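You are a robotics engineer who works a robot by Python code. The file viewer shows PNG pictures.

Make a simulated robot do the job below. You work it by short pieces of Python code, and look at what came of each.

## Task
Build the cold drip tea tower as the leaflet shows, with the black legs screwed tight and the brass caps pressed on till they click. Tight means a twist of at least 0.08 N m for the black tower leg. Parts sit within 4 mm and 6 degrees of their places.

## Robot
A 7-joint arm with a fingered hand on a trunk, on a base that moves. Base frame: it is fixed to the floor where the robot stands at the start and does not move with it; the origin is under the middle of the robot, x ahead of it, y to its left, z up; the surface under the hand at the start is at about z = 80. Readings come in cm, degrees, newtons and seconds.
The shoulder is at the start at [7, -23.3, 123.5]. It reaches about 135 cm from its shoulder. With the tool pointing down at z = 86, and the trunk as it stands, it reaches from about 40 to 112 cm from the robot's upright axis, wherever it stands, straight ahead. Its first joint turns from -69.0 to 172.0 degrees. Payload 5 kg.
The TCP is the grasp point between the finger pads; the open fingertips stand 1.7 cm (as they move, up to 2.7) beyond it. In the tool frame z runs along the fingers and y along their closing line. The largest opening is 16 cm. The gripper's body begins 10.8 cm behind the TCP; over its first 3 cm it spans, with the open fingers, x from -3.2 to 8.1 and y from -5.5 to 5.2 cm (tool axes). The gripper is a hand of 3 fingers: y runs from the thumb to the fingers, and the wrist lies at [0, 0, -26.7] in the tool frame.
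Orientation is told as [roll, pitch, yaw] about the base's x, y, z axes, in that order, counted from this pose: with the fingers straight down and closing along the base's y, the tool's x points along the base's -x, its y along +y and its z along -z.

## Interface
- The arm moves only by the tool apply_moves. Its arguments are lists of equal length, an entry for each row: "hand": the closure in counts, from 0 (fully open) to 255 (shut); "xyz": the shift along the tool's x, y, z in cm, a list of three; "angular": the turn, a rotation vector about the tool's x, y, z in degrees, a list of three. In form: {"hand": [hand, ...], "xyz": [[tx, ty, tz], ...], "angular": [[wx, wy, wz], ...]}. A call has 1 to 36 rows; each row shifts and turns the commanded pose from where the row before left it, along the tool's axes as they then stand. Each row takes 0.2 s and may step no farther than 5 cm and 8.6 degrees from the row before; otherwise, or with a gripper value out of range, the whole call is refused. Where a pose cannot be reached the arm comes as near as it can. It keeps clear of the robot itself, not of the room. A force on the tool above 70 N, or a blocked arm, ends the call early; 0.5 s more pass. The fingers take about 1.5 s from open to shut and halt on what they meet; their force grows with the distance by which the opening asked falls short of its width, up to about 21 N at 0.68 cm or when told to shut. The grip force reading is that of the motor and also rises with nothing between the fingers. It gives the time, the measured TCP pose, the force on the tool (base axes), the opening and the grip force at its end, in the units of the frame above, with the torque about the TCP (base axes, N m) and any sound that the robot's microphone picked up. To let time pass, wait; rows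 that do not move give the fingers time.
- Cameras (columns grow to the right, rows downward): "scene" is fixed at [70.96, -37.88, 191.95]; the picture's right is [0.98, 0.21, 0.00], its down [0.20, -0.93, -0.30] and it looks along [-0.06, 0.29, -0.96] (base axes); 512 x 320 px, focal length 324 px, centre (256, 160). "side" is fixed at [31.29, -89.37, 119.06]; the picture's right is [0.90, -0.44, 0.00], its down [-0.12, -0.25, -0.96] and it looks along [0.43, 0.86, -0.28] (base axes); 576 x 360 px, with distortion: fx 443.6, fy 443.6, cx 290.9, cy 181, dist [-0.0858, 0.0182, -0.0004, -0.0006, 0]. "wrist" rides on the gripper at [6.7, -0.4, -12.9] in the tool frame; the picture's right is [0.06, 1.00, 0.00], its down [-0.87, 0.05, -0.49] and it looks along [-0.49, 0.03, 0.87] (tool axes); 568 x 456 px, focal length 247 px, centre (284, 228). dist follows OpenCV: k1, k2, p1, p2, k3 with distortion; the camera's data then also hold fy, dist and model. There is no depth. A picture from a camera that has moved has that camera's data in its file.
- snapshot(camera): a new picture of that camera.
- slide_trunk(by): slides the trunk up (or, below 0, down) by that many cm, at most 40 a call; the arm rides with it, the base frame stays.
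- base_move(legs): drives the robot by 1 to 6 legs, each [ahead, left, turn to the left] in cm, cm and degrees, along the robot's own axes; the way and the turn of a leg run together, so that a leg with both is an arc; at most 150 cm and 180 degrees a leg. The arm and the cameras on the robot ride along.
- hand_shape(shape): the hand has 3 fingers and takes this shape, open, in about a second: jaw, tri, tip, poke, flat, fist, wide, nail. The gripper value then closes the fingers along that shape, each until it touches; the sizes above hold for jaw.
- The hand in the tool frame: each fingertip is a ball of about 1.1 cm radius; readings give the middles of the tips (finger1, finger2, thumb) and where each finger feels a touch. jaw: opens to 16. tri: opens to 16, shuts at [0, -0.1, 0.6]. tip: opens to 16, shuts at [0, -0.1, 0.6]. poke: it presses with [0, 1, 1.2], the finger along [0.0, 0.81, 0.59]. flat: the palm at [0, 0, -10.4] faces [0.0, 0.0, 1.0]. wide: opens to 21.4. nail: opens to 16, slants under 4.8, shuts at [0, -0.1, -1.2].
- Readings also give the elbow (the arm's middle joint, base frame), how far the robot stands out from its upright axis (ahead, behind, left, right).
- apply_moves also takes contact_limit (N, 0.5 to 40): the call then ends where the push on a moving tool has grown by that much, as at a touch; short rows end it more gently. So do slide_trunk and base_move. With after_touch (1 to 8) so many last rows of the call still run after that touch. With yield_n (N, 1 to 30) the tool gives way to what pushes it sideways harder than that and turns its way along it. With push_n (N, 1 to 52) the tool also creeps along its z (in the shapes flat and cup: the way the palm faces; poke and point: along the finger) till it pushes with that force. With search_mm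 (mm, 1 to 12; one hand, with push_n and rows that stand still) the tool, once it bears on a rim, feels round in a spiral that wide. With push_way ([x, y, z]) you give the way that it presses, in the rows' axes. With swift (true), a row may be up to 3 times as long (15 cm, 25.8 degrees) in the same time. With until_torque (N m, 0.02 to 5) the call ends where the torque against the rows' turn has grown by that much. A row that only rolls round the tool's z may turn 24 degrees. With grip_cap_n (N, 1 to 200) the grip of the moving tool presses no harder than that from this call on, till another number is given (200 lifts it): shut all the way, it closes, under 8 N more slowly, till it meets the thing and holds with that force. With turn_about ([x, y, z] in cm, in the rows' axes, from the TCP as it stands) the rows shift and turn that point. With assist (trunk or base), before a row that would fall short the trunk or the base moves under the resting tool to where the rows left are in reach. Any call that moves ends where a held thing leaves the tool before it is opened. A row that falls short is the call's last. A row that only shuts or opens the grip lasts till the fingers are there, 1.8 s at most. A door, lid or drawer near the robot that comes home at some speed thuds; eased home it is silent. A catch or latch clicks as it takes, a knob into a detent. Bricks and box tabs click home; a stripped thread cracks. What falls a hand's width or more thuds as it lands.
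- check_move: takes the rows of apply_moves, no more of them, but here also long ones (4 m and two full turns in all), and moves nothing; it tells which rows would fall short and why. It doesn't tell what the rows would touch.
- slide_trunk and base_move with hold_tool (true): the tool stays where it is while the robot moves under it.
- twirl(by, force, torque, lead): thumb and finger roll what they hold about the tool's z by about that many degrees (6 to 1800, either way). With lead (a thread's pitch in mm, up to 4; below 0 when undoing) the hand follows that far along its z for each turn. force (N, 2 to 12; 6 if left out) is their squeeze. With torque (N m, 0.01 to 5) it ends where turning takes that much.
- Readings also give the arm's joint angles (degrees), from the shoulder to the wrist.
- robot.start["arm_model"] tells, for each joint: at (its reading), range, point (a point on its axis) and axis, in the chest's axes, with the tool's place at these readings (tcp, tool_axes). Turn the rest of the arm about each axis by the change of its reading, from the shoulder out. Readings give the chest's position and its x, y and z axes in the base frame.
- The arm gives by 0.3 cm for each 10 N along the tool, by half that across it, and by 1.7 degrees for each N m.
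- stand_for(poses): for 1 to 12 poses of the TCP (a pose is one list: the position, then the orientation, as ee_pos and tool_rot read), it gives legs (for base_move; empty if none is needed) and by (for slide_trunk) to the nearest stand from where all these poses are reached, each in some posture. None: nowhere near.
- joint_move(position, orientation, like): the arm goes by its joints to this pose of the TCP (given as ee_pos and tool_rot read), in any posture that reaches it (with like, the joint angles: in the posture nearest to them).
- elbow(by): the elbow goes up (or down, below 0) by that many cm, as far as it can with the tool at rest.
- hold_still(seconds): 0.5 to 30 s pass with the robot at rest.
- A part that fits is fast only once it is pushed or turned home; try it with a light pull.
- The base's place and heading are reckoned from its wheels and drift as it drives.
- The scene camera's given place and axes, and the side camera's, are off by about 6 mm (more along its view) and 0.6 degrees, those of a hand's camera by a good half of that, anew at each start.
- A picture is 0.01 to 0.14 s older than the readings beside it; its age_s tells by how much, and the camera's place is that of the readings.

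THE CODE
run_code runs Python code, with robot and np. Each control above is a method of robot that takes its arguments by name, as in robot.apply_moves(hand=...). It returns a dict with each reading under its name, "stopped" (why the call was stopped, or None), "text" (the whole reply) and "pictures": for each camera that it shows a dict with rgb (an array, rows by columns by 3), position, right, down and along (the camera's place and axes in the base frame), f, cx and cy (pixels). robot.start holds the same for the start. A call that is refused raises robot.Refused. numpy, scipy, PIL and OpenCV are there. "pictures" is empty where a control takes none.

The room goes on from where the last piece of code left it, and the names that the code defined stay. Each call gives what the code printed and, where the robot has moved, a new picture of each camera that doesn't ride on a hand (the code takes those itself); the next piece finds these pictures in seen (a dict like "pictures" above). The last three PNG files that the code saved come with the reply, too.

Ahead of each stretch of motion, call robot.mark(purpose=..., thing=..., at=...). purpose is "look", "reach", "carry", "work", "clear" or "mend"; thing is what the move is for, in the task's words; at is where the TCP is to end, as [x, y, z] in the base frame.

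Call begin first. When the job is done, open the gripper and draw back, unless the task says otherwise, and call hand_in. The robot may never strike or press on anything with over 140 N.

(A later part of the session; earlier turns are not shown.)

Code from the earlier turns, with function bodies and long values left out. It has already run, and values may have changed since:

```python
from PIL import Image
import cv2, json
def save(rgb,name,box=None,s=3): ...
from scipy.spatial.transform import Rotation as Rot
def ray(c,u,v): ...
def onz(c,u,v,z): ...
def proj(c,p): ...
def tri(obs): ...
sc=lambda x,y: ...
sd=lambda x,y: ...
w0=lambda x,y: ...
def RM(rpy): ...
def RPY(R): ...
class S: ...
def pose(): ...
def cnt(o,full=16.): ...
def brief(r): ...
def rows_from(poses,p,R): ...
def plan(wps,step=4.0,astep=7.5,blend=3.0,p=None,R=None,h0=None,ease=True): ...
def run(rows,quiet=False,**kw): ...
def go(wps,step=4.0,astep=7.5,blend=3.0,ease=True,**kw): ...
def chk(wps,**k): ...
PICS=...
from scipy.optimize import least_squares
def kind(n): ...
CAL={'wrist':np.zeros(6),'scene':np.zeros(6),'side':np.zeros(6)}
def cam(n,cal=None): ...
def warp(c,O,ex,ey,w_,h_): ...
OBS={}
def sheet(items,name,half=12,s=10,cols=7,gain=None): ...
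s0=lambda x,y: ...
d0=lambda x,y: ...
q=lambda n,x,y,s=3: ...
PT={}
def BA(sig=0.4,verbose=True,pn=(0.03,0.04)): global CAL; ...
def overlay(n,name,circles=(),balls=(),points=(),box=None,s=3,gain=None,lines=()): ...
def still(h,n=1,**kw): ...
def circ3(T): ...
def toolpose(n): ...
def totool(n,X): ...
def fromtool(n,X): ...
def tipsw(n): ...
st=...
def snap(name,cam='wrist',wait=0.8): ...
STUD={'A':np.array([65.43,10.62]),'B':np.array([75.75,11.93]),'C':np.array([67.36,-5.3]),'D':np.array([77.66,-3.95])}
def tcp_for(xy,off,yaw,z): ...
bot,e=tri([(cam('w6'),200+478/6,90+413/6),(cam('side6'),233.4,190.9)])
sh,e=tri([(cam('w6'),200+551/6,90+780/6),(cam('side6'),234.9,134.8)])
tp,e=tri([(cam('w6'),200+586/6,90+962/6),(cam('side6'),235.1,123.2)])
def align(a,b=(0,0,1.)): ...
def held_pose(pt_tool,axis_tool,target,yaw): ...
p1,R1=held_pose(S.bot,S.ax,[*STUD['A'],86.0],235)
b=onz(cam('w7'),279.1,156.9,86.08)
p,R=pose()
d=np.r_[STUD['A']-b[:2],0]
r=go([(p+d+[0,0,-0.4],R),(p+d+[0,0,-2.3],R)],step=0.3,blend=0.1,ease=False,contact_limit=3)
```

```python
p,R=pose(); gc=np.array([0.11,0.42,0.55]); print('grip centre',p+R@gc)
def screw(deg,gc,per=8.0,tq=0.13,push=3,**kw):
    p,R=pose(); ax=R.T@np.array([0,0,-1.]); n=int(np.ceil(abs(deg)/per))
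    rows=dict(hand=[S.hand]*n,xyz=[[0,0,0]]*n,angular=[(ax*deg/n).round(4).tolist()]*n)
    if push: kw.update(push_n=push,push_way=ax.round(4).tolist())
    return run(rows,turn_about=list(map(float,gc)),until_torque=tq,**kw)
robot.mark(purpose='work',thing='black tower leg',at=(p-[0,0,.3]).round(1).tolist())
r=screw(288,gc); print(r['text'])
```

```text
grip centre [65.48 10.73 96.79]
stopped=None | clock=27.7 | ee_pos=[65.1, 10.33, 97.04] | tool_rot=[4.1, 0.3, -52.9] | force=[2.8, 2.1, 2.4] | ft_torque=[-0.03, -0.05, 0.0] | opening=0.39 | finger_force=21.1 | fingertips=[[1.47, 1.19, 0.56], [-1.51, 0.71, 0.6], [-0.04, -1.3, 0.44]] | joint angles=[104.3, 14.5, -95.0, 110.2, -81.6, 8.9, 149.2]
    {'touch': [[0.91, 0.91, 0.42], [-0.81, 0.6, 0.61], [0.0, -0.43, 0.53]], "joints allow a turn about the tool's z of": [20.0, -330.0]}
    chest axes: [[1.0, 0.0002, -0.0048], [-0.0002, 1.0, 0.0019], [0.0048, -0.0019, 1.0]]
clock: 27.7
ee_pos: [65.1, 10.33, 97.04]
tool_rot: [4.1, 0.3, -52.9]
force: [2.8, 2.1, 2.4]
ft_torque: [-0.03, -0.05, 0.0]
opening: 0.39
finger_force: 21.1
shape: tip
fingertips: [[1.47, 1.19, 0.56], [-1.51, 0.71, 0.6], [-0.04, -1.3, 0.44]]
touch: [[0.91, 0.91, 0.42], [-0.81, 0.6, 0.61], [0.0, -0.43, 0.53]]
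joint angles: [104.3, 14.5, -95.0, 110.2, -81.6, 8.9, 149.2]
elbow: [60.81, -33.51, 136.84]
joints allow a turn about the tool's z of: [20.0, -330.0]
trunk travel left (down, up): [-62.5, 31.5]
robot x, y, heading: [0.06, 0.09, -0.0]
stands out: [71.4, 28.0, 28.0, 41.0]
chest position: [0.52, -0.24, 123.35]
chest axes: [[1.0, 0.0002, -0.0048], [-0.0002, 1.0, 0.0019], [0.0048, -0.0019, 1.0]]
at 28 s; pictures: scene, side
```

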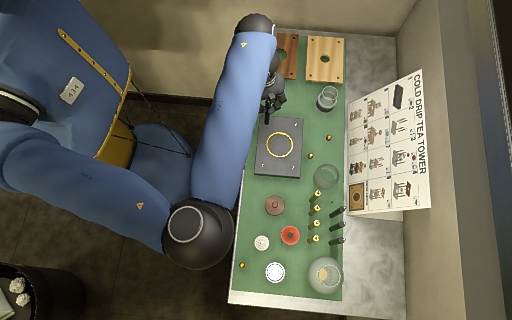

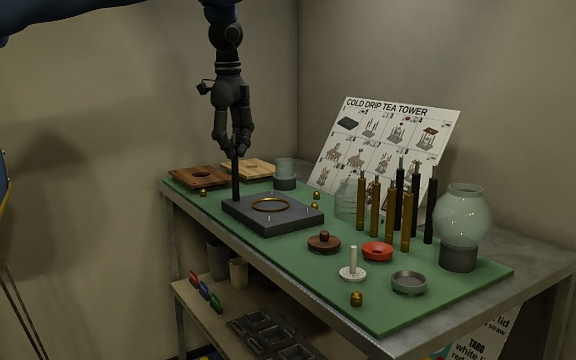

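```python
snap('w9'); snap('side9','side',0); p,R=pose(); print(p,RPY(R),p+R@gc, fromtool('w9',S.bot)); print(circ3(r['touch']))
overlay('w9','a.png',circles=[(np.r_[STUD['A'],84],.8)]+[(fromtool('w9',S.bot),.8)],box=(220,100,350,280),s=6,gain=.8)
ims=[overlay(n,None,box=(220,185,255,210),s=20,gain=.55) for n in ('side0','side8','side9')]
Image.fromarray(np.hstack([np.array(i) for i in ims])).save('b.png')
```

```text
[65.17 10.41 97.01] [  4.15   0.28 -52.8 ] [65.46 10.77 96.5 ] [65.44 10.96 84.18]
(array([0.1 , 0.48]), np.float64(0.9169609263062101))
at 28 s; pictures: a.png
```

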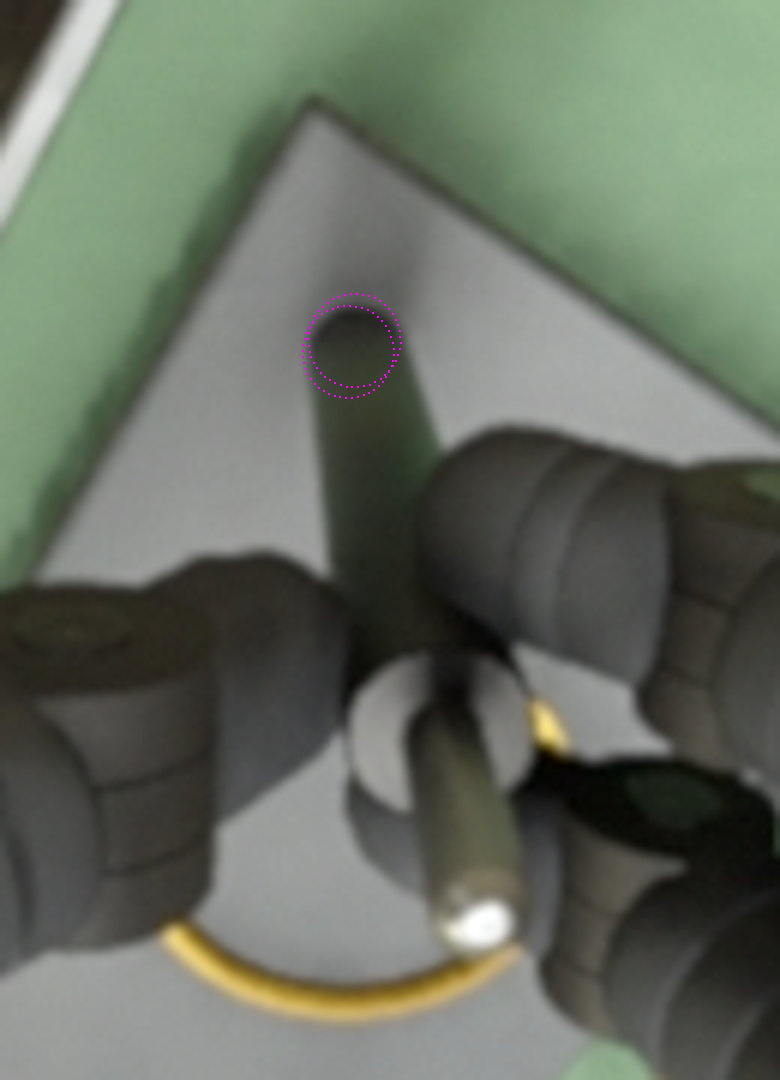

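```python
def rewind(xy,gc,yaw_from,yaw_to,z,op=3.6):
    p,R=pose(); h=cnt(op)
    tg=tcp_for(xy,gc,yaw_to,z)
    rows=dict(hand=[h],xyz=[[0,0,0]],angular=[[0,0,0]])
    X,A=rows_from([(tg,RM([0,0,yaw_from+5]))],p,R); rows['hand']+=[h]; rows['xyz']+=X; rows['angular']+=A
    tot=yaw_to-yaw_from-5; n=int(np.ceil(tot/23.5))+1; w_=np.ones(n); w_[0]=w_[-1]=.5; w_=w_/w_.sum()*tot
    for a in w_: rows['hand'].append(h); rows['xyz'].append([0,0,0]); rows['angular'].append([0,0,-round(float(a),3)])
    return run(rows)
STUD['A']=np.array([65.48,10.72])
rewind(STUD['A'],(0.05,0.4),-52.8,225,97.0)
snap('w10'); p,R=pose(); print(p,RPY(R),totool('w10',[*STUD['A'],96.5]))
overlay('w10','a.png',circles=[(np.r_[STUD['A'],84.1],.8),(np.r_[STUD['A'],98.1],.8)],box=(220,100,350,280),s=6,gain=.8)
```

```text
stopped=None | clock=33.2 | ee_pos=[64.98, 10.81, 96.94] | tool_rot=[-0.2, -0.3, -135.1] | force=[0.0, 0.1, 0.5] | ft_torque=[0.01, 0.01, 0.02] | opening=3.56 | finger_force=0.2 | fingertips=[[1.42, 2.97, 0.67], [-1.54, 2.77, 0.67], [0.06, -3.02, 0.49]] | joint angles=[130.4, 2.3, -128.4, 110.1, -43.6, 27.1, -120.0]
    {"joints allow a turn about the tool's z of": [300.0, -60.0]}
    chest axes: [[1.0, 0.0, -0.0045], [0.0, 1.0, 0.0014], [0.0045, -0.0014, 1.0]]
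[65.13 10.83 96.95] [  -0.15   -0.38 -135.13] [0.17 0.33 0.45]
at 33 s; pictures: scene, side, a.png
```

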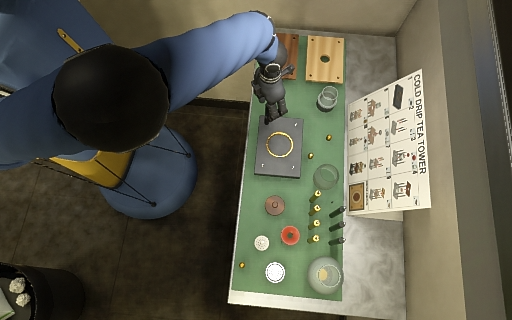

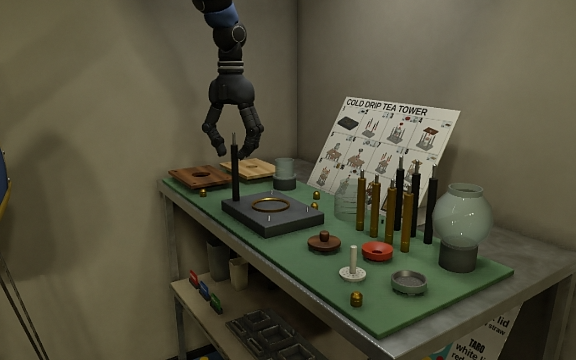

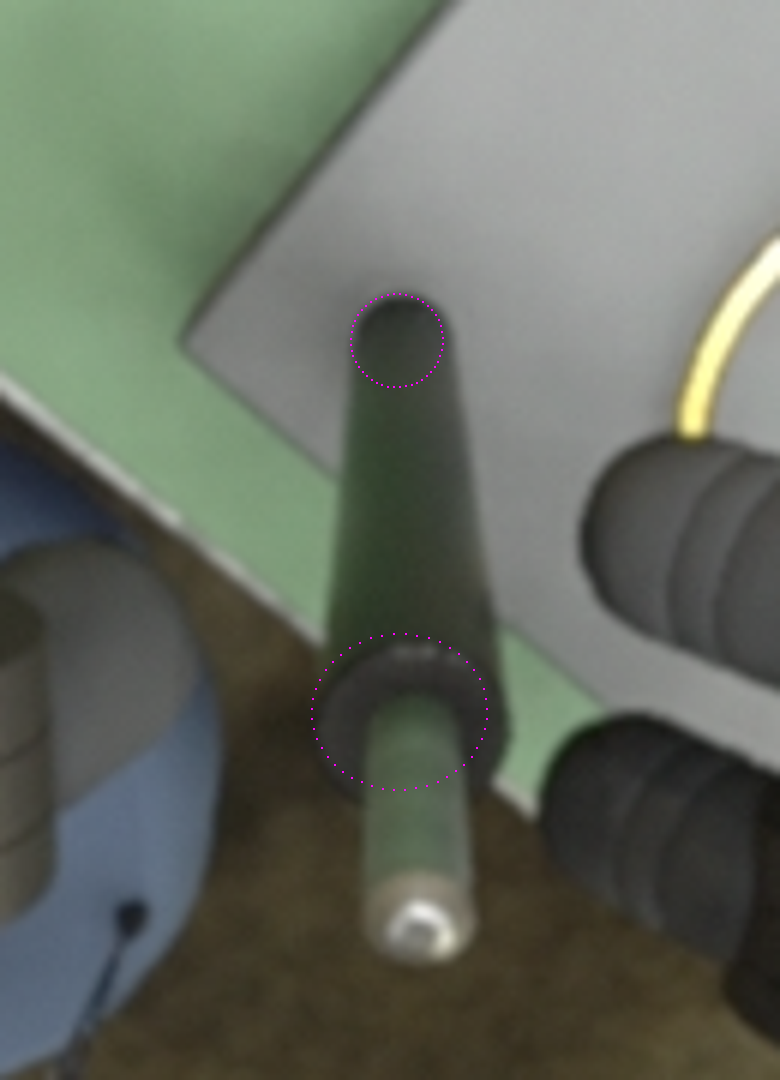

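```python
r=still(255); g2,_=circ3(r['touch']); print(g2)
r=screw(288,[0.05,0.45,0.55],tq=0.13,push=3); print(r['text'])
```

```text
stopped=None | clock=35.1 | ee_pos=[64.94, 10.86, 96.82] | tool_rot=[-0.2, -0.5, -135.3] | force=[-1.0, 2.1, 0.4] | ft_torque=[0.01, -0.03, 0.0] | opening=0.4 | finger_force=18.8 | fingertips=[[1.52, 1.47, 0.65], [-1.5, 0.51, 0.38], [-0.01, -1.41, 0.5]] | joint angles=[130.3, 2.3, -128.4, 110.1, -43.6, 27.1, -119.8]
    {'mean force': [-0.29, 0.56, 0.02], 'touch': [[1.0, 0.91, 0.72], [-0.72, 0.46, 0.34], [0.18, -0.48, 0.35]], "joints allow a turn about the tool's z of": [300.0, -60.0]}
    chest axes: [[1.0, 0.0001, -0.0043], [-0.0001, 1.0, 0.0013], [0.0043, -0.0013, 1.0]]
[0.2  0.44]
stopped=None | clock=42.8 | ee_pos=[64.87, 10.34, 96.7] | tool_rot=[0.2, -0.2, -63.2] | force=[-3.0, 1.1, 3.1] | ft_torque=[0.07, -0.06, 0.02] | opening=0.31 | finger_force=20.7 | fingertips=[[1.54, 1.46, 0.59], [-1.51, 0.4, 0.56], [0.0, -1.14, 0.43]] | joint angles=[105.1, 12.5, -96.8, 107.5, -82.6, 12.5, 157.9]
    {'touch': [[0.88, 1.06, 0.62], [-0.7, 0.63, 0.38], [0.14, -0.29, 0.29]], "joints allow a turn about the tool's z of": [10.0, -340.0]}
    chest axes: [[1.0, -0.0001, -0.0044], [0.0001, 1.0, 0.0018], [0.0044, -0.0018, 1.0]]
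clock: 42.8
ee_pos: [64.87, 10.34, 96.7]
tool_rot: [0.2, -0.2, -63.2]
force: [-3.0, 1.1, 3.1]
ft_torque: [0.07, -0.06, 0.02]
opening: 0.31
finger_force: 20.7
shape: tip
fingertips: [[1.54, 1.46, 0.59], [-1.51, 0.4, 0.56], [0.0, -1.14, 0.43]]
touch: [[0.88, 1.06, 0.62], [-0.7, 0.63, 0.38], [0.14, -0.29, 0.29]]
joint angles: [105.1, 12.5, -96.8, 107.5, -82.6, 12.5, 157.9]
elbow: [60.68, -31.89, 137.34]
joints allow a turn about the tool's z of: [10.0, -340.0]
trunk travel left (down, up): [-62.5, 31.5]
robot x, y, heading: [0.06, 0.09, -0.0]
stands out: [71.5, 28.0, 28.0, 39.2]
chest position: [0.54, -0.23, 123.37]
chest axes: [[1.0, -0.0001, -0.0044], [0.0001, 1.0, 0.0018], [0.0044, -0.0018, 1.0]]
at 43 s; pictures: scene, side
```

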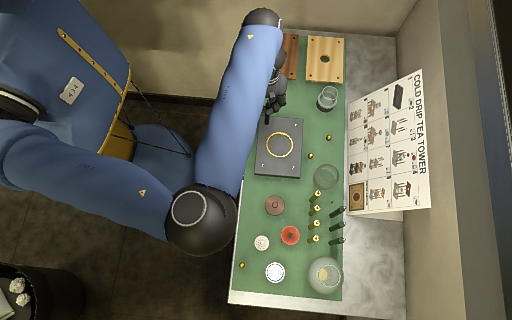

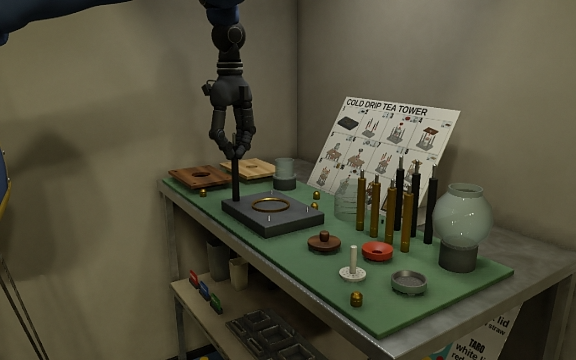

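```python
snap('w11'); snap('side11','side',0); snap('scene11','scene',0); p,R=pose(); print(p,RPY(R))
overlay('w11','a.png',circles=[(np.r_[STUD['A'],84.0],.8),(np.r_[STUD['A'],98.0],.8)],box=(220,100,350,280),s=6,gain=.8)
ims=[overlay(n,None,box=(220,185,250,210),s=16,gain=.55) for n in ('side0','side8','side9','side11')]
Image.fromarray(np.hstack([np.array(i) for i in ims])).save('gap1.png')
ims=[overlay(n,None,box=(245,110,315,185),s=8) for n in ('scene0','scene11')]
Image.fromarray(np.hstack([np.array(i) for i in ims])).save('sc1.png')
```

```text
[64.92 10.43 96.65] [  0.32  -0.23 -63.11]
at 43 s; pictures: a.png, gap1.png, sc1.png
```

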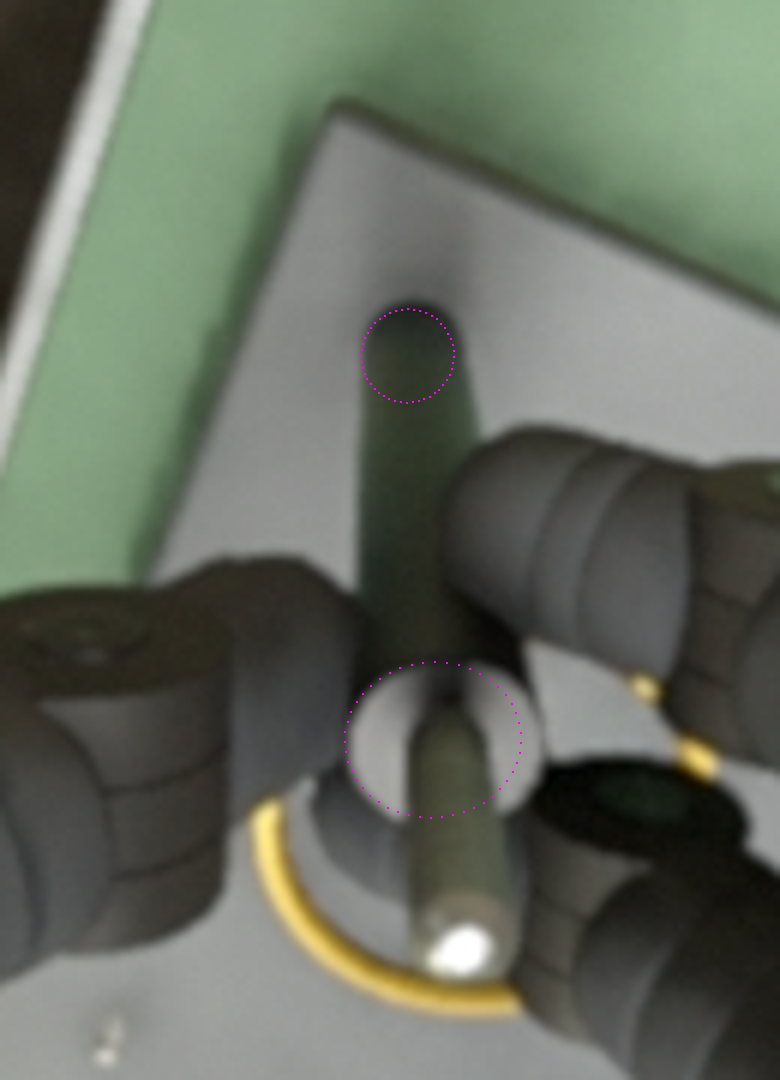

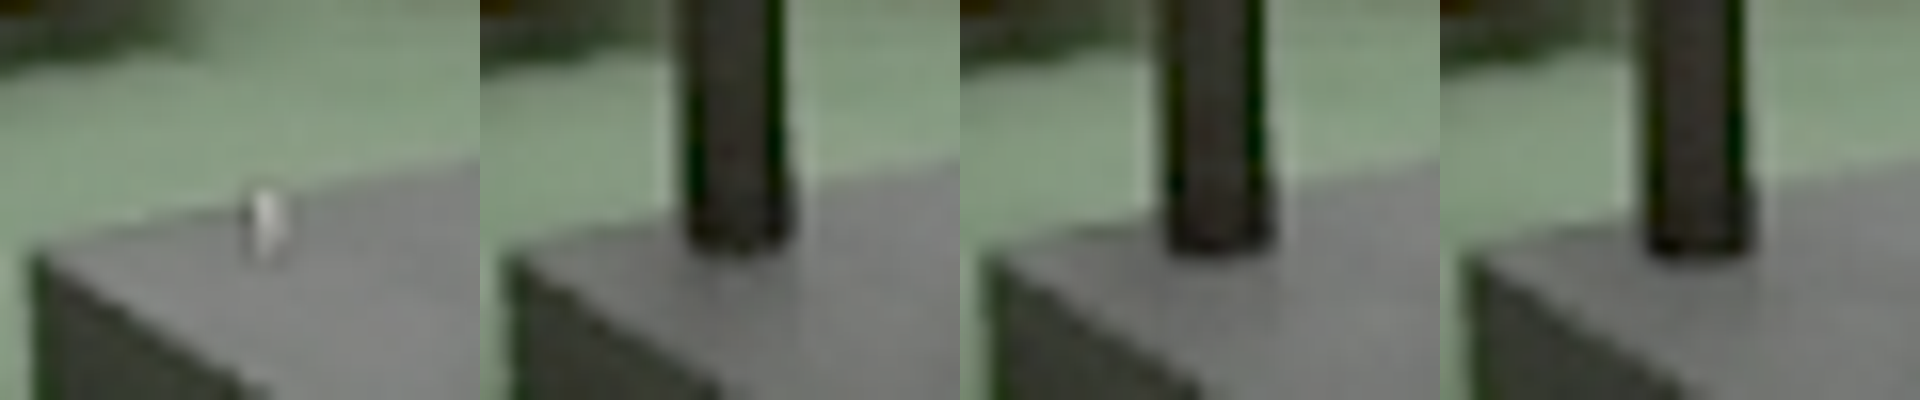

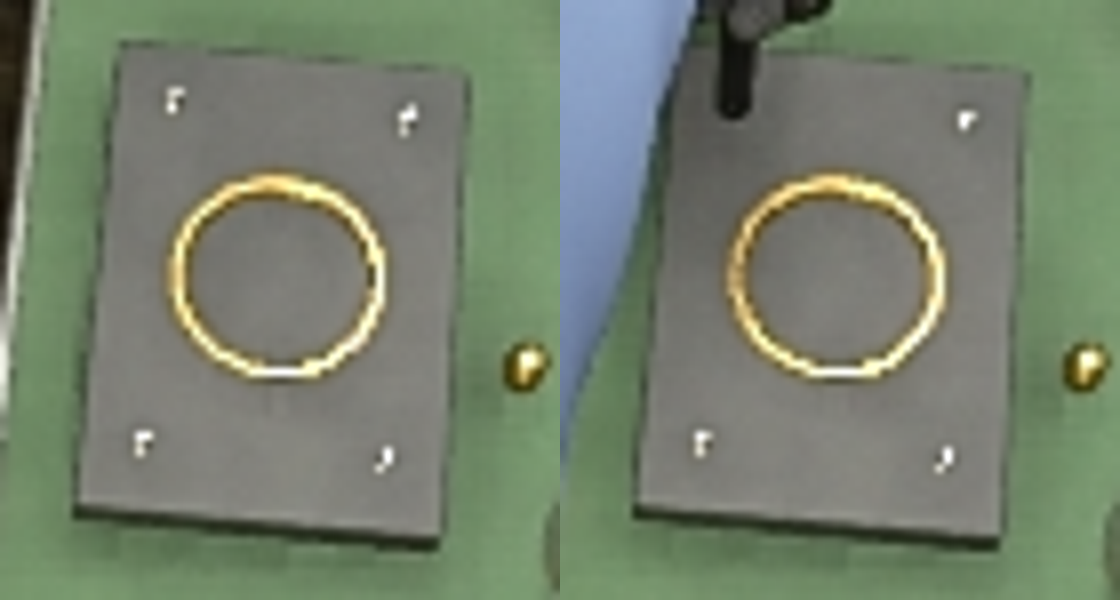

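```python
r=robot.twirl(by=540,force=10,torque=0.12,lead=1.0); S.last=r; print(r['text'])
snap('w12'); snap('side12','side',0); p,R=pose(); print(p,RPY(R))
overlay('w12','a.png',circles=[(np.r_[STUD['A'],84.0],.8),(np.r_[STUD['A'],98.0],.8)],box=(220,100,350,280),s=6,gain=.8)
ims=[overlay(n,None,box=(220,185,250,210),s=16,gain=.55) for n in ('side8','side9','side11','side12')]
Image.fromarray(np.hstack([np.array(i) for i in ims])).save('gap2.png')
```

```text
clock: 103.0
ee_pos: [65.32, 10.71, 96.39]
tool_rot: [0.2, 0.8, 116.7]
force: [-0.4, -0.6, 0.2]
mean force: [0.13, 0.22, 0.26]
ft_torque: [0.0, 0.01, -0.03]
opening: 3.02
finger_force: 0.1
shape: tip
fingertips: [[1.51, 2.58, 0.54], [-1.53, 2.57, 0.63], [-0.01, -2.68, 0.49]]
joint angles: [108.0, 11.3, -100.8, 107.0, -78.9, 14.4, -21.3]
elbow: [60.26, -30.62, 139.93]
trunk travel left (down, up): [-62.6, 31.4]
robot x, y, heading: [0.06, 0.09, -0.0]
stands out: [73.0, 28.0, 28.0, 38.5]
chest position: [0.59, -0.35, 123.47]
chest axes: [[1.0, 0.0, -0.0048], [0.0, 1.0, 0.0018], [0.0048, -0.0018, 1.0]]
fingers rolled: 540.0
strokes: 5
[65.16 10.52 96.29] [  0.32   0.89 116.65]
at 103 s; pictures: scene, side, a.png, gap2.png
```

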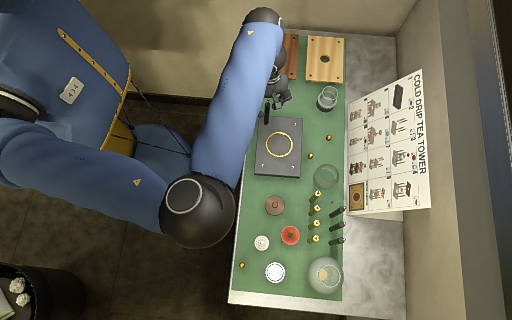

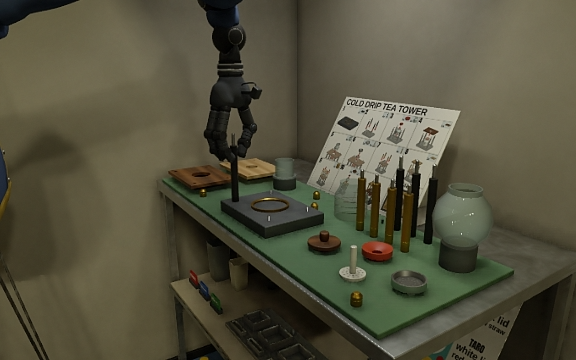

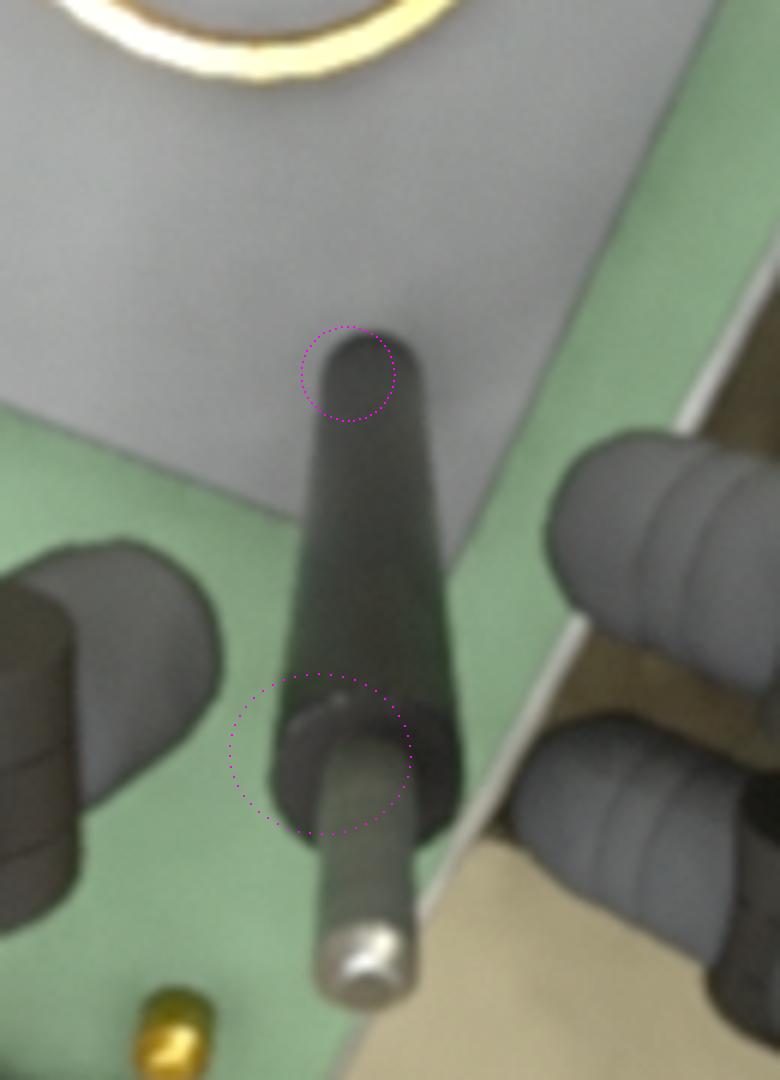

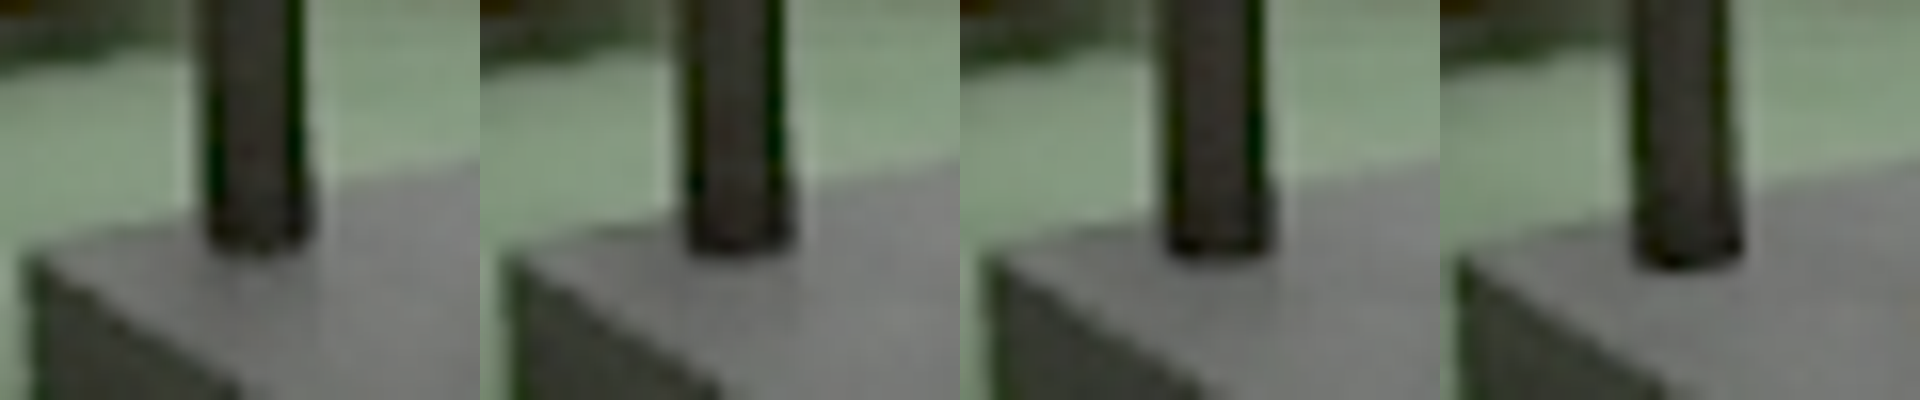

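```python
snap('scene12','scene',0)
for n,u,v,t,z in [('w5',290.0,220.6,[[0.92,0.84],[-0.63,0.51],[0.11,-0.52]],95.3),('w9',293.5,222.5,[[0.91,0.91],[-0.81,0.6],[0.0,-0.43]],98.2),('w11',294.2,223.8,[[0.88,1.06],[-0.7,0.63],[0.14,-0.29]],98.1)]:
    print(n,totool(n,onz(cam(n),u,v,z)),circ3(t))
def shift(n0,n1,box,m=6,up=8):
    a=cv2.cvtColor(PICS[n0]['rgb'],cv2.COLOR_RGB2GRAY).astype(np.float32);b=cv2.cvtColor(PICS[n1]['rgb'],cv2.COLOR_RGB2GRAY).astype(np.float32)
    x0,y0,x1,y1=box
    T=cv2.resize(cv2.GaussianBlur(a,(0,0),.7)[y0:y1,x0:x1],None,fx=up,fy=up,interpolation=cv2.INTER_CUBIC);G=cv2.resize(cv2.GaussianBlur(b,(0,0),.7)[y0-m:y1+m,x0-m:x1+m],None,fx=up,fy=up,interpolation=cv2.INTER_CUBIC)
    r=cv2.matchTemplate(G,T,cv2.TM_CCOEFF_NORMED);j,k=np.unravel_index(r.argmax(),r.shape); return np.array([k/up-m,j/up-m]),round(float(r.max()),2)
for lab,box in [('ring',(264,129,296,160)),('cornerC',(250,160,268,180)),('cornerD',(288,162,305,183)),('cornerB',(290,113,308,130))]:
    print(lab,shift('scene0','scene11',box),shift('scene0','scene12',box))
for lab,box in [('ring',(250,194,292,214)),('front',(258,214,276,242)),('right',(302,204,330,228)),('left',(216,194,230,214))]:
    print(lab,shift('side0','side11',box),shift('side0','side12',box))
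print('leg bottom',onz(cam('w12'),220+371/6,100+378/6,84.05),'shoulder',onz(cam('w12'),220+367/6,100+778/6,98.05),totool('w12',onz(cam('w12'),220+367/6,100+778/6,98.05)))
```

```text
w5 [ 0.03  0.52 -1.06] (array([0.22, 0.34]), np.float64(0.8642114302542067))
w9 [-0.03  0.72 -1.14] (array([0.1 , 0.48]), np.float64(0.9169609263062101))
w11 [ 0.05  0.74 -1.45] (array([0.16, 0.57]), np.float64(0.8652530352364988))
ring (array([-0.12,  0.  ]), 0.94) (array([-0.5 , -0.12]), 0.91)
cornerC (array([-0.12,  0.  ]), 0.98) (array([-0.12,  0.  ]), 0.96)
cornerD (array([0., 0.]), 1.0) (array([-0.12, -0.38]), 0.98)
cornerB (array([-0.25,  0.38]), 0.95) (array([-0.62, -0.38]), 0.89)
ring (array([-0.12,  0.  ]), 0.99) (array([-0.75,  0.  ]), 0.99)
front (array([-0.12,  0.  ]), 1.0) (array([-0.25,  0.  ]), 0.99)
right (array([0., 0.]), 1.0) (array([-0.25, -0.12]), 0.99)
left (array([-0.5 , -0.25]), 0.98) (array([-1.12, -0.12]), 0.99)
leg bottom [65.12 10.56 84.05] shoulder [65.03 10.68 98.05] [-0.18  0.05 -1.76]
at 103 s; pictures: none, as the robot has not moved
```

```python
TOOLOBS=[('w5',290.0,220.6,(0.20,0.37),'b1sh',0.0),('w9',293.5,222.5,(0.11,0.59),'basec_pp',14.25),('w11',294.2,223.8,(0.16,0.57),'basec_pp',14.15)]
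OBS['studA']=st['A']; OBS['studB']=st['B']; OBS['studC']=st['C']; OBS['studD']=st['D']
OBS['Atop']=[('w6',200+514/6,90+374/6),('side0',236.8,196.6),('w0',166.5,145.6)]
def BA(sig=0.4,verbose=True,pn=(0.06,0.08)):
    global CAL
    keys=list(OBS); names=sorted({o[0] for k in keys for o in OBS[k]}); wn=[n for n in names if kind(n)=='wrist']
    X0=np.array([tri([(cam(n),u,v) for n,u,v in OBS[k]])[0] for k in keys])
    x0=np.r_[CAL['wrist'],CAL['scene'],CAL['side'],np.zeros(6*len(wn)),X0.ravel()]
    by={n:[(i,u,v) for i,k in enumerate(keys) for m,u,v in OBS[k] if m==n] for n in names}
    by={n:(np.array([a[0] for a in v]),np.array([a[1:] for a in v])) for n,v in by.items()}
    def f(x):
        cal={'wrist':x[:6],'scene':x[6:12],'side':x[12:18]}; e=x[18:18+6*len(wn)].reshape(-1,6); X=x[18+6*len(wn):].reshape(-1,3); r=[]
        for n in names:
            cl=cal if n not in wn else {'wrist':cal['wrist']+e[wn.index(n)]}
            r.append(((np.atleast_2d(proj(cam(n,cl),X[by[n][0]]))-by[n][1])/sig).ravel())
        for n,u,v,xy,k,dz in TOOLOBS:
            r.append((totool(n,onz(cam(n,cal),u,v,X[keys.index(k)][2]+dz))[:2]-xy)/0.04)
        r+= [x[:3]/.25,x[3:6]/.3,x[6:9]/.8,x[9:12]/.6,x[12:15]/.8,x[15:18]/.6,(e[:,:3]/pn[0]).ravel(),(e[:,3:]/pn[1]).ravel()]
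        return np.concatenate(r)
    s=least_squares(f,x0,loss='soft_l1',f_scale=2.0)
    x=s.x; CAL={'wrist':x[:6],'scene':x[6:12],'side':x[12:18]}
    sd_=np.sqrt(np.diag(np.linalg.inv(s.jac.T@s.jac)))
    X=x[18+6*len(wn):].reshape(-1,3); SX=sd_[18+6*len(wn):].reshape(-1,3)
    for i,k in enumerate(keys): PT[k]=X[i]
    if verbose:
        print(CAL); print('sd',sd_[:18]); print('pic dev',dict(zip(wn,x[18:18+6*len(wn)].reshape(-1,6))))
        for i,k in enumerate(keys):
            if k[0]!='L': print(k,X[i],SX[i],[round(float(np.linalg.norm(proj(cam(n),X[i])-[u,v])),1) for n,u,v in OBS[k]])
        for n,u,v,xy,k,dz in TOOLOBS: print(n,totool(n,onz(cam(n),u,v,PT[k][2]+dz)),xy)
BA()
zb=PT['basec_pp'][2]
for n,(u,v),(u2,v2),dz in [('w9',(220+353/6,100+352/6),(293.5,222.5),.25),('w10',(220+401/6,100+342/6),(220+416/6,100+725/6),.25),('w11',(220+411/6,100+349/6),(294.2,223.8),.15),('w12',(220+371/6,100+378/6),(220+367/6,100+778/6),.05)]:
    print(n,onz(cam(n),u,v,zb+dz),onz(cam(n),u2,v2,zb+dz+14),totool(n,onz(cam(n),u2,v2,zb+dz+14)))
```

```text
{'wrist': array([ 0.1 ,  0.21,  0.19,  0.13,  0.05, -0.08]), 'scene': array([ 0.6 , -0.58,  1.25,  0.26,  0.19, -0.52]), 'side': array([-0.12, -0.03, -0.03, -0.01,  0.01, -0.05])}
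sd [0.03 0.11 0.15 0.09 0.09 0.1  0.44 0.36 0.26 0.17 0.22 0.13 0.26 0.38 0.24 0.17 0.13 0.15]
pic dev {'w0': array([ 0.03,  0.02,  0.03, -0.03,  0.04, -0.01]), 'w1': array([ 0.04,  0.06, -0.12, -0.02,  0.03, -0.02]), 'w2': array([-0.06,  0.04,  0.07,  0.04,  0.02, -0.06]), 'w3': array([ 0.04, -0.  ,  0.02,  0.01, -0.08,  0.07]), 'w4': array([ 0.01,  0.01, -0.02, -0.02,  0.  ,  0.  ]), 'w5': array([ 0.02, -0.01, -0.  ,  0.  ,  0.01,  0.  ]), 'w6': array([ 0.01,  0.04,  0.01, -0.04,  0.01,  0.  ])}
leaf_tl [108.49  28.06 106.49] [0.15 0.11 0.21] [0.2, 0.2, 1.5]
leaf_bl [93.69 26.22 80.62] [0.08 0.09 0.24] [0.0, 0.7, 0.5, 1.0, 0.7, 0.9]
leaf_br [ 98.63 -15.31  80.64] [0.07 0.07 0.25] [0.5, 0.1]
b1sh [ 93.03 -12.15  95.09] [0.05 0.05 0.21] [1.9, 0.7, 0.6]
b2sh [ 93.58 -16.62  95.08] [0.04 0.06 0.22] [1.2, 0.5, 0.3, 0.6]
b3sh [ 94.11 -21.08  95.16] [0.05 0.07 0.22] [1.2, 0.3]
cap2 [88.41 10.7  81.99] [0.06 0.07 0.23] [0.5, 0.4, 0.4, 0.7, 0.3]
cap3 [83.09  2.51 82.02] [0.05 0.06 0.22] [0.4, 0.6, 0.9, 0.2, 0.4]
cap1 [61.23 26.76 82.14] [0.09 0.09 0.26] [0.3, 0.1, 0.5]
lh1 [77.66 33.49 83.86] [0.08 0.1  0.23] [0.2, 0.3, 0.6, 0.6]
lh2 [88.   34.73 83.89] [0.08 0.1  0.24] [0.4, 0.4, 1.6, 0.3]
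dh2 [70.51 32.63 83.87] [0.09 0.1  0.24] [0.3, 0.5, 0.3]
dh1 [60.16 31.43 83.72] [0.09 0.1  0.27] [0.2, 0.5, 0.2]
basec_pp [78.13 15.13 83.74] [0.07 0.07 0.22] [0.3, 0.7, 0.6, 1.1]
fun [ 81.05 -26.25  83.26] [0.09 0.09 0.23] [0.1, 0.5, 0.3]
knob [ 74.25 -17.58  84.38] [0.09 0.08 0.23] [0.5, 0.4, 0.4]
stem [ 72.46 -30.42  86.88] [0.12 0.1  0.23] [0.7, 0.3]
studA [65.5  10.66 84.41] [0.08 0.09 0.23] [0.2, 0.1, 0.5]
studB [75.8  11.9  84.52] [0.06 0.07 0.22] [0.4, 0.6, 0.5, 1.0, 0.5]
studC [67.38 -5.31 84.4 ] [0.07 0.1  0.22] [0.1, 0.1, 0.8]
studD [77.69 -3.84 84.4 ] [0.12 0.16 0.25] [0.0, 0.0]
Atop [65.52 10.77 84.95] [0.06 0.07 0.24] [0.8, 0.2, 0.9]
w5 [ 0.15  0.39 -0.85] (0.2, 0.37)
w9 [ 0.09  0.58 -0.93] (0.11, 0.59)
w11 [ 0.17  0.6  -1.23] (0.16, 0.57)
w9 [65.43 10.82 83.99] [65.52 10.78 97.99] [ 0.09  0.58 -0.93]
w10 [65.52 10.8  83.99] [65.54 10.76 97.99] [ 0.23  0.34 -1.03]
w11 [65.33 10.9  83.89] [65.37 10.86 97.89] [ 0.17  0.6  -1.23]
w12 [65.23 10.55 83.79] [65.19 10.65 97.79] [-0.08 -0.08 -1.5 ]
at 103 s; pictures: none, as the robot has not moved
```

```python
STUD['A']=np.array([65.2,10.62]); GC=np.array([0.12,0.45,0.55])
S.hand=cnt(3.0)
tg=tcp_for(STUD['A'],GC,116.7,96.5)
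go([(tg,[0,0,116.7],cnt(2.4))],step=1,quiet=True)
r=still(255); print(circ3(r['touch']))
r=screw(180,GC,per=8.5,tq=0.12,push=2); print(r['text'])
```

```text
stopped=None | clock=105.1 | ee_pos=[65.49, 11.08, 96.56] | tool_rot=[-0.4, 0.0, 116.7] | force=[0.0, 1.4, -0.6] | ft_torque=[-0.02, 0.04, -0.01] | opening=0.54 | finger_force=14.9 | fingertips=[[1.5, 1.44, 0.58], [-1.52, 1.0, 0.43], [0.0, -1.34, 0.38]] | joint angles=[109.1, 11.3, -102.0, 106.9, -76.7, 15.0, -21.2]
    {'mean force': [0.07, 0.08, 0.04], 'touch': [[0.94, 1.02, 0.58], [-0.75, 0.82, 0.5], [0.0, -0.37, 0.39]], "joints allow a turn about the tool's z of": [190.0, -160.0]}
    chest axes: [[1.0, 0.0, -0.005], [0.0, 1.0, 0.0017], [0.005, -0.0017, 1.0]]
(array([0.14, 0.55]), np.float64(0.9293388882154303))
stopped=stopped in row 14: the torque grew by the amount asked; the commanded pose is now the measured one | clock=108.5 | ee_pos=[65.49, 10.3, 96.57] | tool_rot=[-0.2, 0.4, 10.0] | force=[-1.8, -2.0, 0.1] | ft_torque=[0.04, 0.03, 0.07] | opening=0.4 | finger_force=21.2 | fingertips=[[1.5, 1.44, 0.58], [-1.49, 0.79, 0.51], [0.04, -1.2, 0.42]] | joint angles=[103.3, 12.6, -94.9, 106.1, -84.8, 12.0, 83.4]
    {'touch': [[0.94, 1.04, 0.61], [-0.66, 0.76, 0.49], [0.13, -0.35, 0.39]], "joints allow a turn about the tool's z of": [80.0, -260.0], 'stopped in row 14': 'the torque grew by the amount asked; the commanded pose is now the measured one'}
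    stopped in row 14: the torque grew by the amount asked; the commanded pose is now the measured one
clock: 108.5
ee_pos: [65.49, 10.3, 96.57]
tool_rot: [-0.2, 0.4, 10.0]
force: [-1.8, -2.0, 0.1]
ft_torque: [0.04, 0.03, 0.07]
opening: 0.4
finger_force: 21.2
shape: tip
fingertips: [[1.5, 1.44, 0.58], [-1.49, 0.79, 0.51], [0.04, -1.2, 0.42]]
touch: [[0.94, 1.04, 0.61], [-0.66, 0.76, 0.49], [0.13, -0.35, 0.39]]
joint angles: [103.3, 12.6, -94.9, 106.1, -84.8, 12.0, 83.4]
elbow: [60.98, -31.92, 135.91]
joints allow a turn about the tool's z of: [80.0, -260.0]
trunk travel left (down, up): [-62.6, 31.4]
robot x, y, heading: [0.06, 0.09, -0.0]
stands out: [70.3, 28.0, 28.0, 39.0]
chest position: [0.57, -0.37, 123.51]
chest axes: [[1.0, 0.0001, -0.0046], [-0.0001, 1.0, 0.0019], [0.0046, -0.0019, 1.0]]
stopped in row 14: the torque grew by the amount asked; the commanded pose is now the measured one
at 109 s; pictures: scene, side
```

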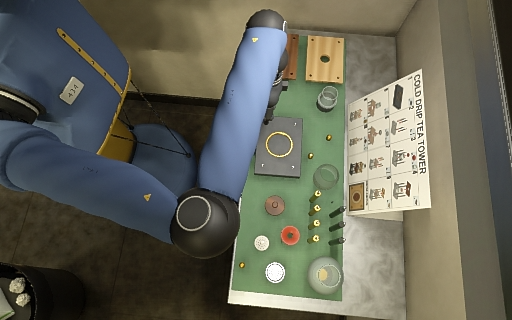

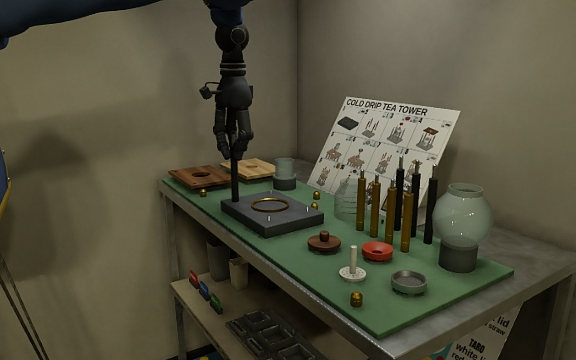

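```python
r=screw(15,GC,per=2.5,tq=0.07,push=0)
snap('w13'); snap('scene13','scene',0); snap('side13','side',0)
for lab,box in [('ring',(264,129,296,160)),('cornerC',(250,160,268,180)),('cornerD',(288,162,305,183)),('cornerB',(290,113,308,130))]:
    print(lab,shift('scene0','scene12',box),shift('scene0','scene13',box))
overlay('w13','a.png',circles=[(np.r_[STUD['A'],83.75],.8),(np.r_[STUD['A'],97.75],.8)],s=3,gain=.8)
```

```text
stopped=stopped in row 3: the torque grew by the amount asked; the commanded pose is now the measured one | clock=109.4 | ee_pos=[65.45, 10.3, 96.56] | tool_rot=[0.2, 0.8, 8.0] | force=[0.0, -2.3, 1.5] | ft_torque=[0.04, 0.0, 0.11] | opening=0.4 | finger_force=20.8 | fingertips=[[1.5, 1.44, 0.58], [-1.46, 0.79, 0.36], [0.04, -1.2, 0.42]] | joint angles=[103.8, 12.6, -95.7, 106.2, -83.8, 12.6, 85.5]
    {'touch': [[0.89, 0.96, 0.62], [-0.84, 0.65, 0.5], [0.09, -0.23, 0.39]], "joints allow a turn about the tool's z of": [80.0, -260.0], 'stopped in row 3': 'the torque grew by the amount asked; the commanded pose is now the measured one'}
    stopped in row 3: the torque grew by the amount asked; the commanded pose is now the measured one
ring (array([-0.5 , -0.12]), 0.91) (array([-0.5 , -0.12]), 0.96)
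cornerC (array([-0.12,  0.  ]), 0.96) (array([-0.12,  0.  ]), 0.93)
cornerD (array([-0.12, -0.38]), 0.98) (array([-0.12, -0.38]), 0.98)
cornerB (array([-0.62, -0.38]), 0.89) (array([-0.62, -0.38]), 0.89)
at 109 s; pictures: scene, side, a.png
```

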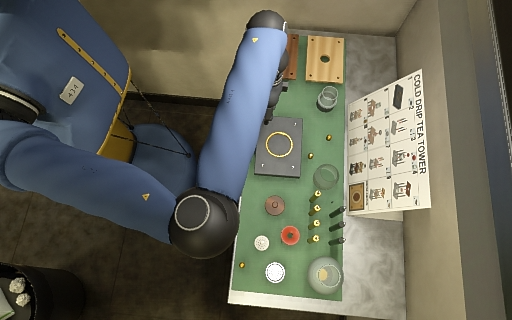

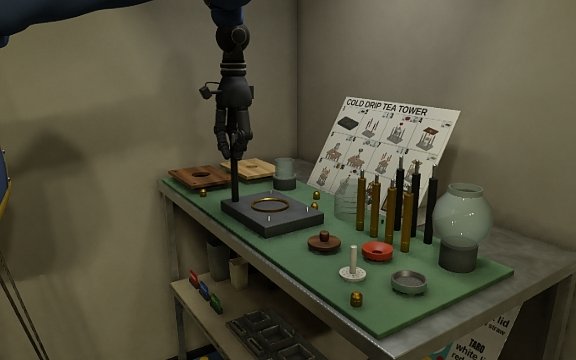

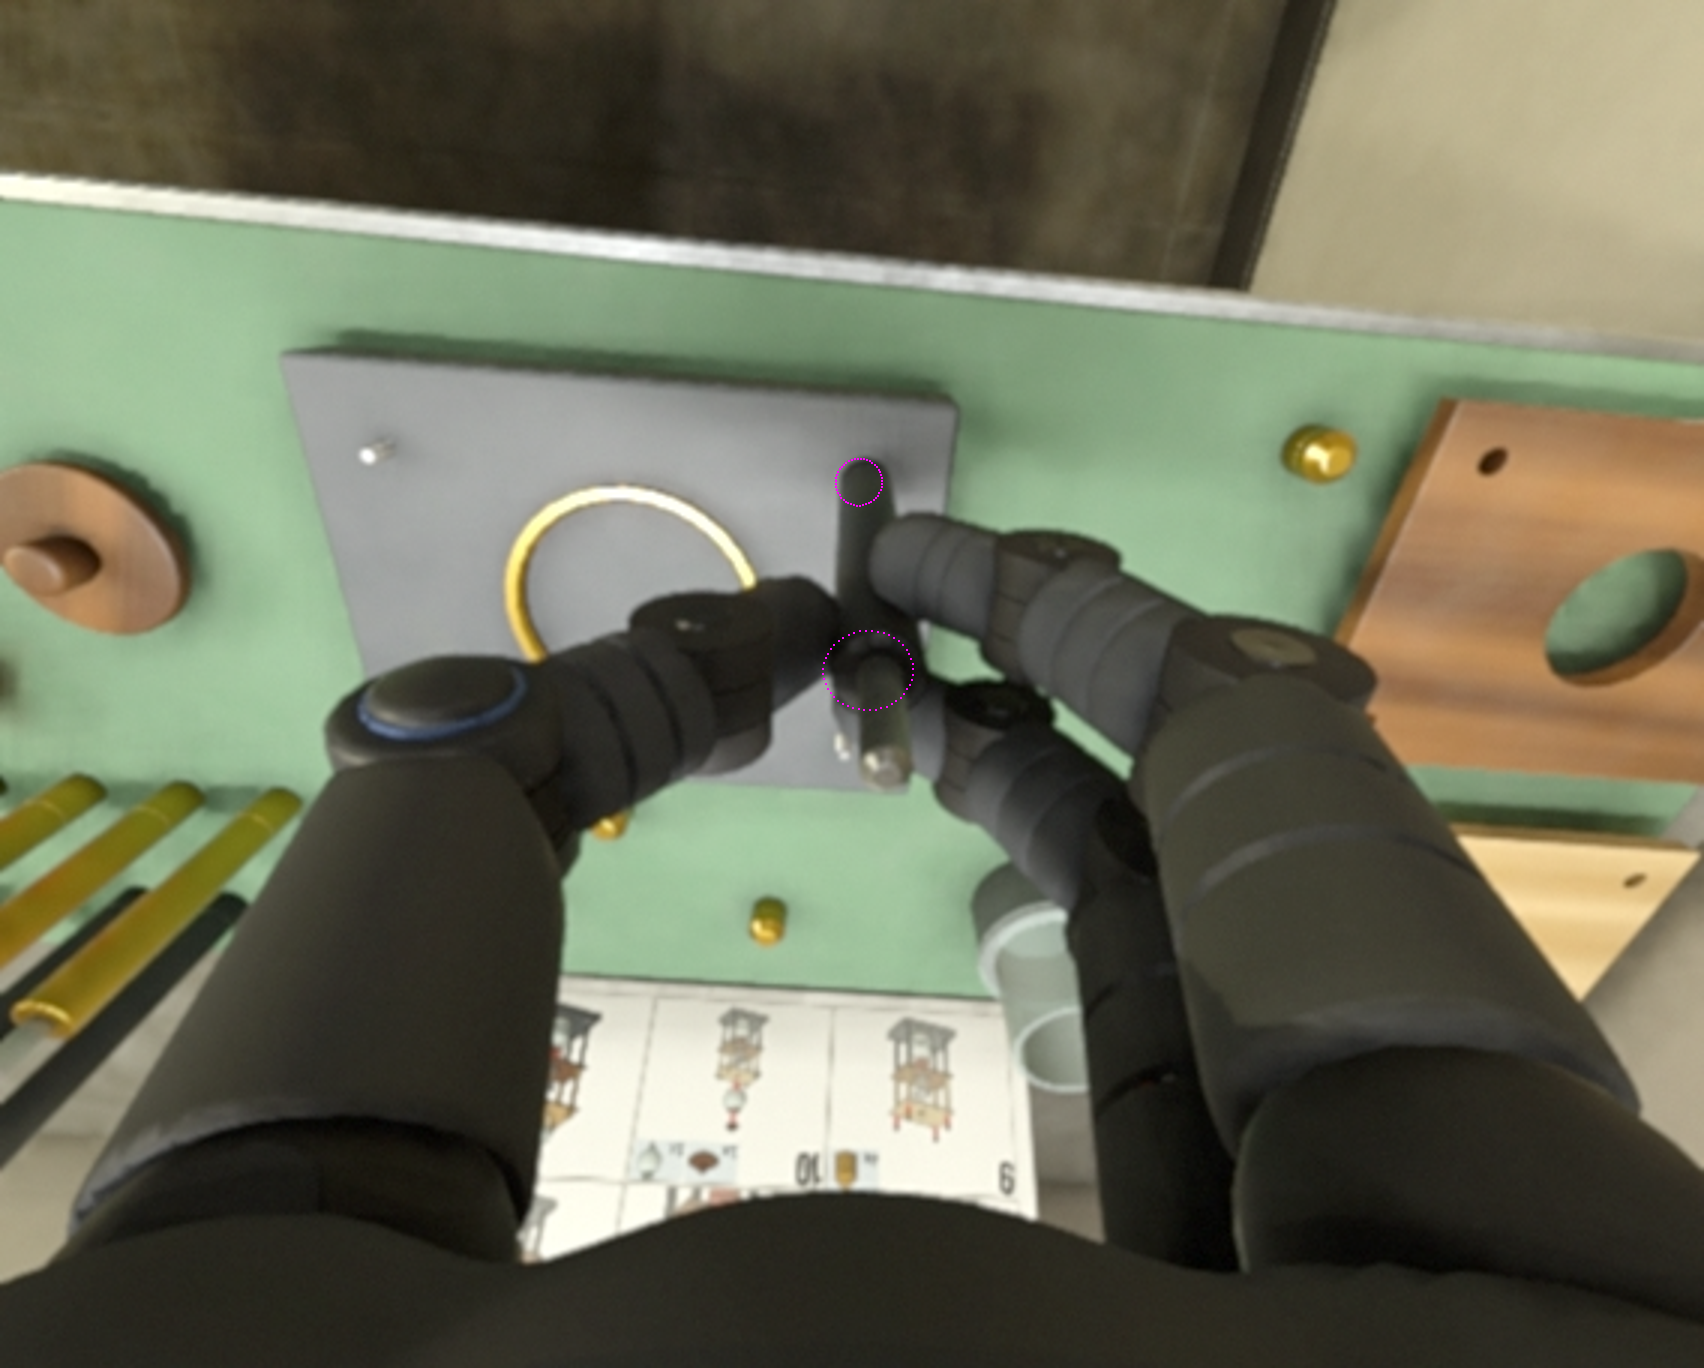

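```python
def release(op,**k): return still(cnt(op),1,quiet=True,**k)
def reach_leg(xy,z,thing,yaw=96,op=3.4,ztr=104.5,gc=None,via=()):
    gc=GC if gc is None else gc
    p,R=pose(); tg=tcp_for(xy,gc,yaw,z)
    robot.mark(purpose='reach',thing=thing,at=tg.round(1).tolist())
    return go([(np.r_[p[:2],ztr],R,S.hand),*via,(np.r_[tg[:2],z+9.5],[0,0,yaw],cnt(op)),(np.r_[tg[:2],z+3],None,None),(tg,None,None)],step=3.6,blend=2.0)
p,R=pose(); robot.mark(purpose='clear',thing='black tower leg',at=[p[0],p[1],104.5])
release(3.4)
reach_leg(PT['b2sh'][:2],94.1,'black tower leg')
snap('w14'); p,R=pose(); print(p,RPY(R),totool('w14',PT['b2sh']))
overlay('w14','a.png',circles=[(PT[k],.8) for k in ('b2sh','b3sh')]+[(np.r_[PT['b2sh'][:2],81.08],.8)],box=(210,90,370,270),s=5,gain=.7)
```

```text
stopped=None | clock=115.1 | ee_pos=[93.99, -16.32, 93.87] | tool_rot=[0.1, 0.0, 96.0] | force=[0.9, 0.4, -0.1] | ft_torque=[0.01, -0.05, 0.0] | opening=3.49 | finger_force=0.1 | fingertips=[[1.51, 2.78, 0.59], [-1.55, 2.84, 0.57], [-0.01, -2.92, 0.53]] | joint angles=[113.0, 18.6, -127.9, 74.5, -66.3, 28.5, -41.3]
    {"joints allow a turn about the tool's z of": [220.0, -140.0]}
    chest axes: [[1.0, 0.0, -0.0056], [0.0, 1.0, 0.0029], [0.0056, -0.0029, 1.0]]
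[ 93.91 -16.38  94.03] [ 0.07  0.03 96.  ] [ 0.2   0.35 -1.05]
at 115 s; pictures: scene, side, a.png
```

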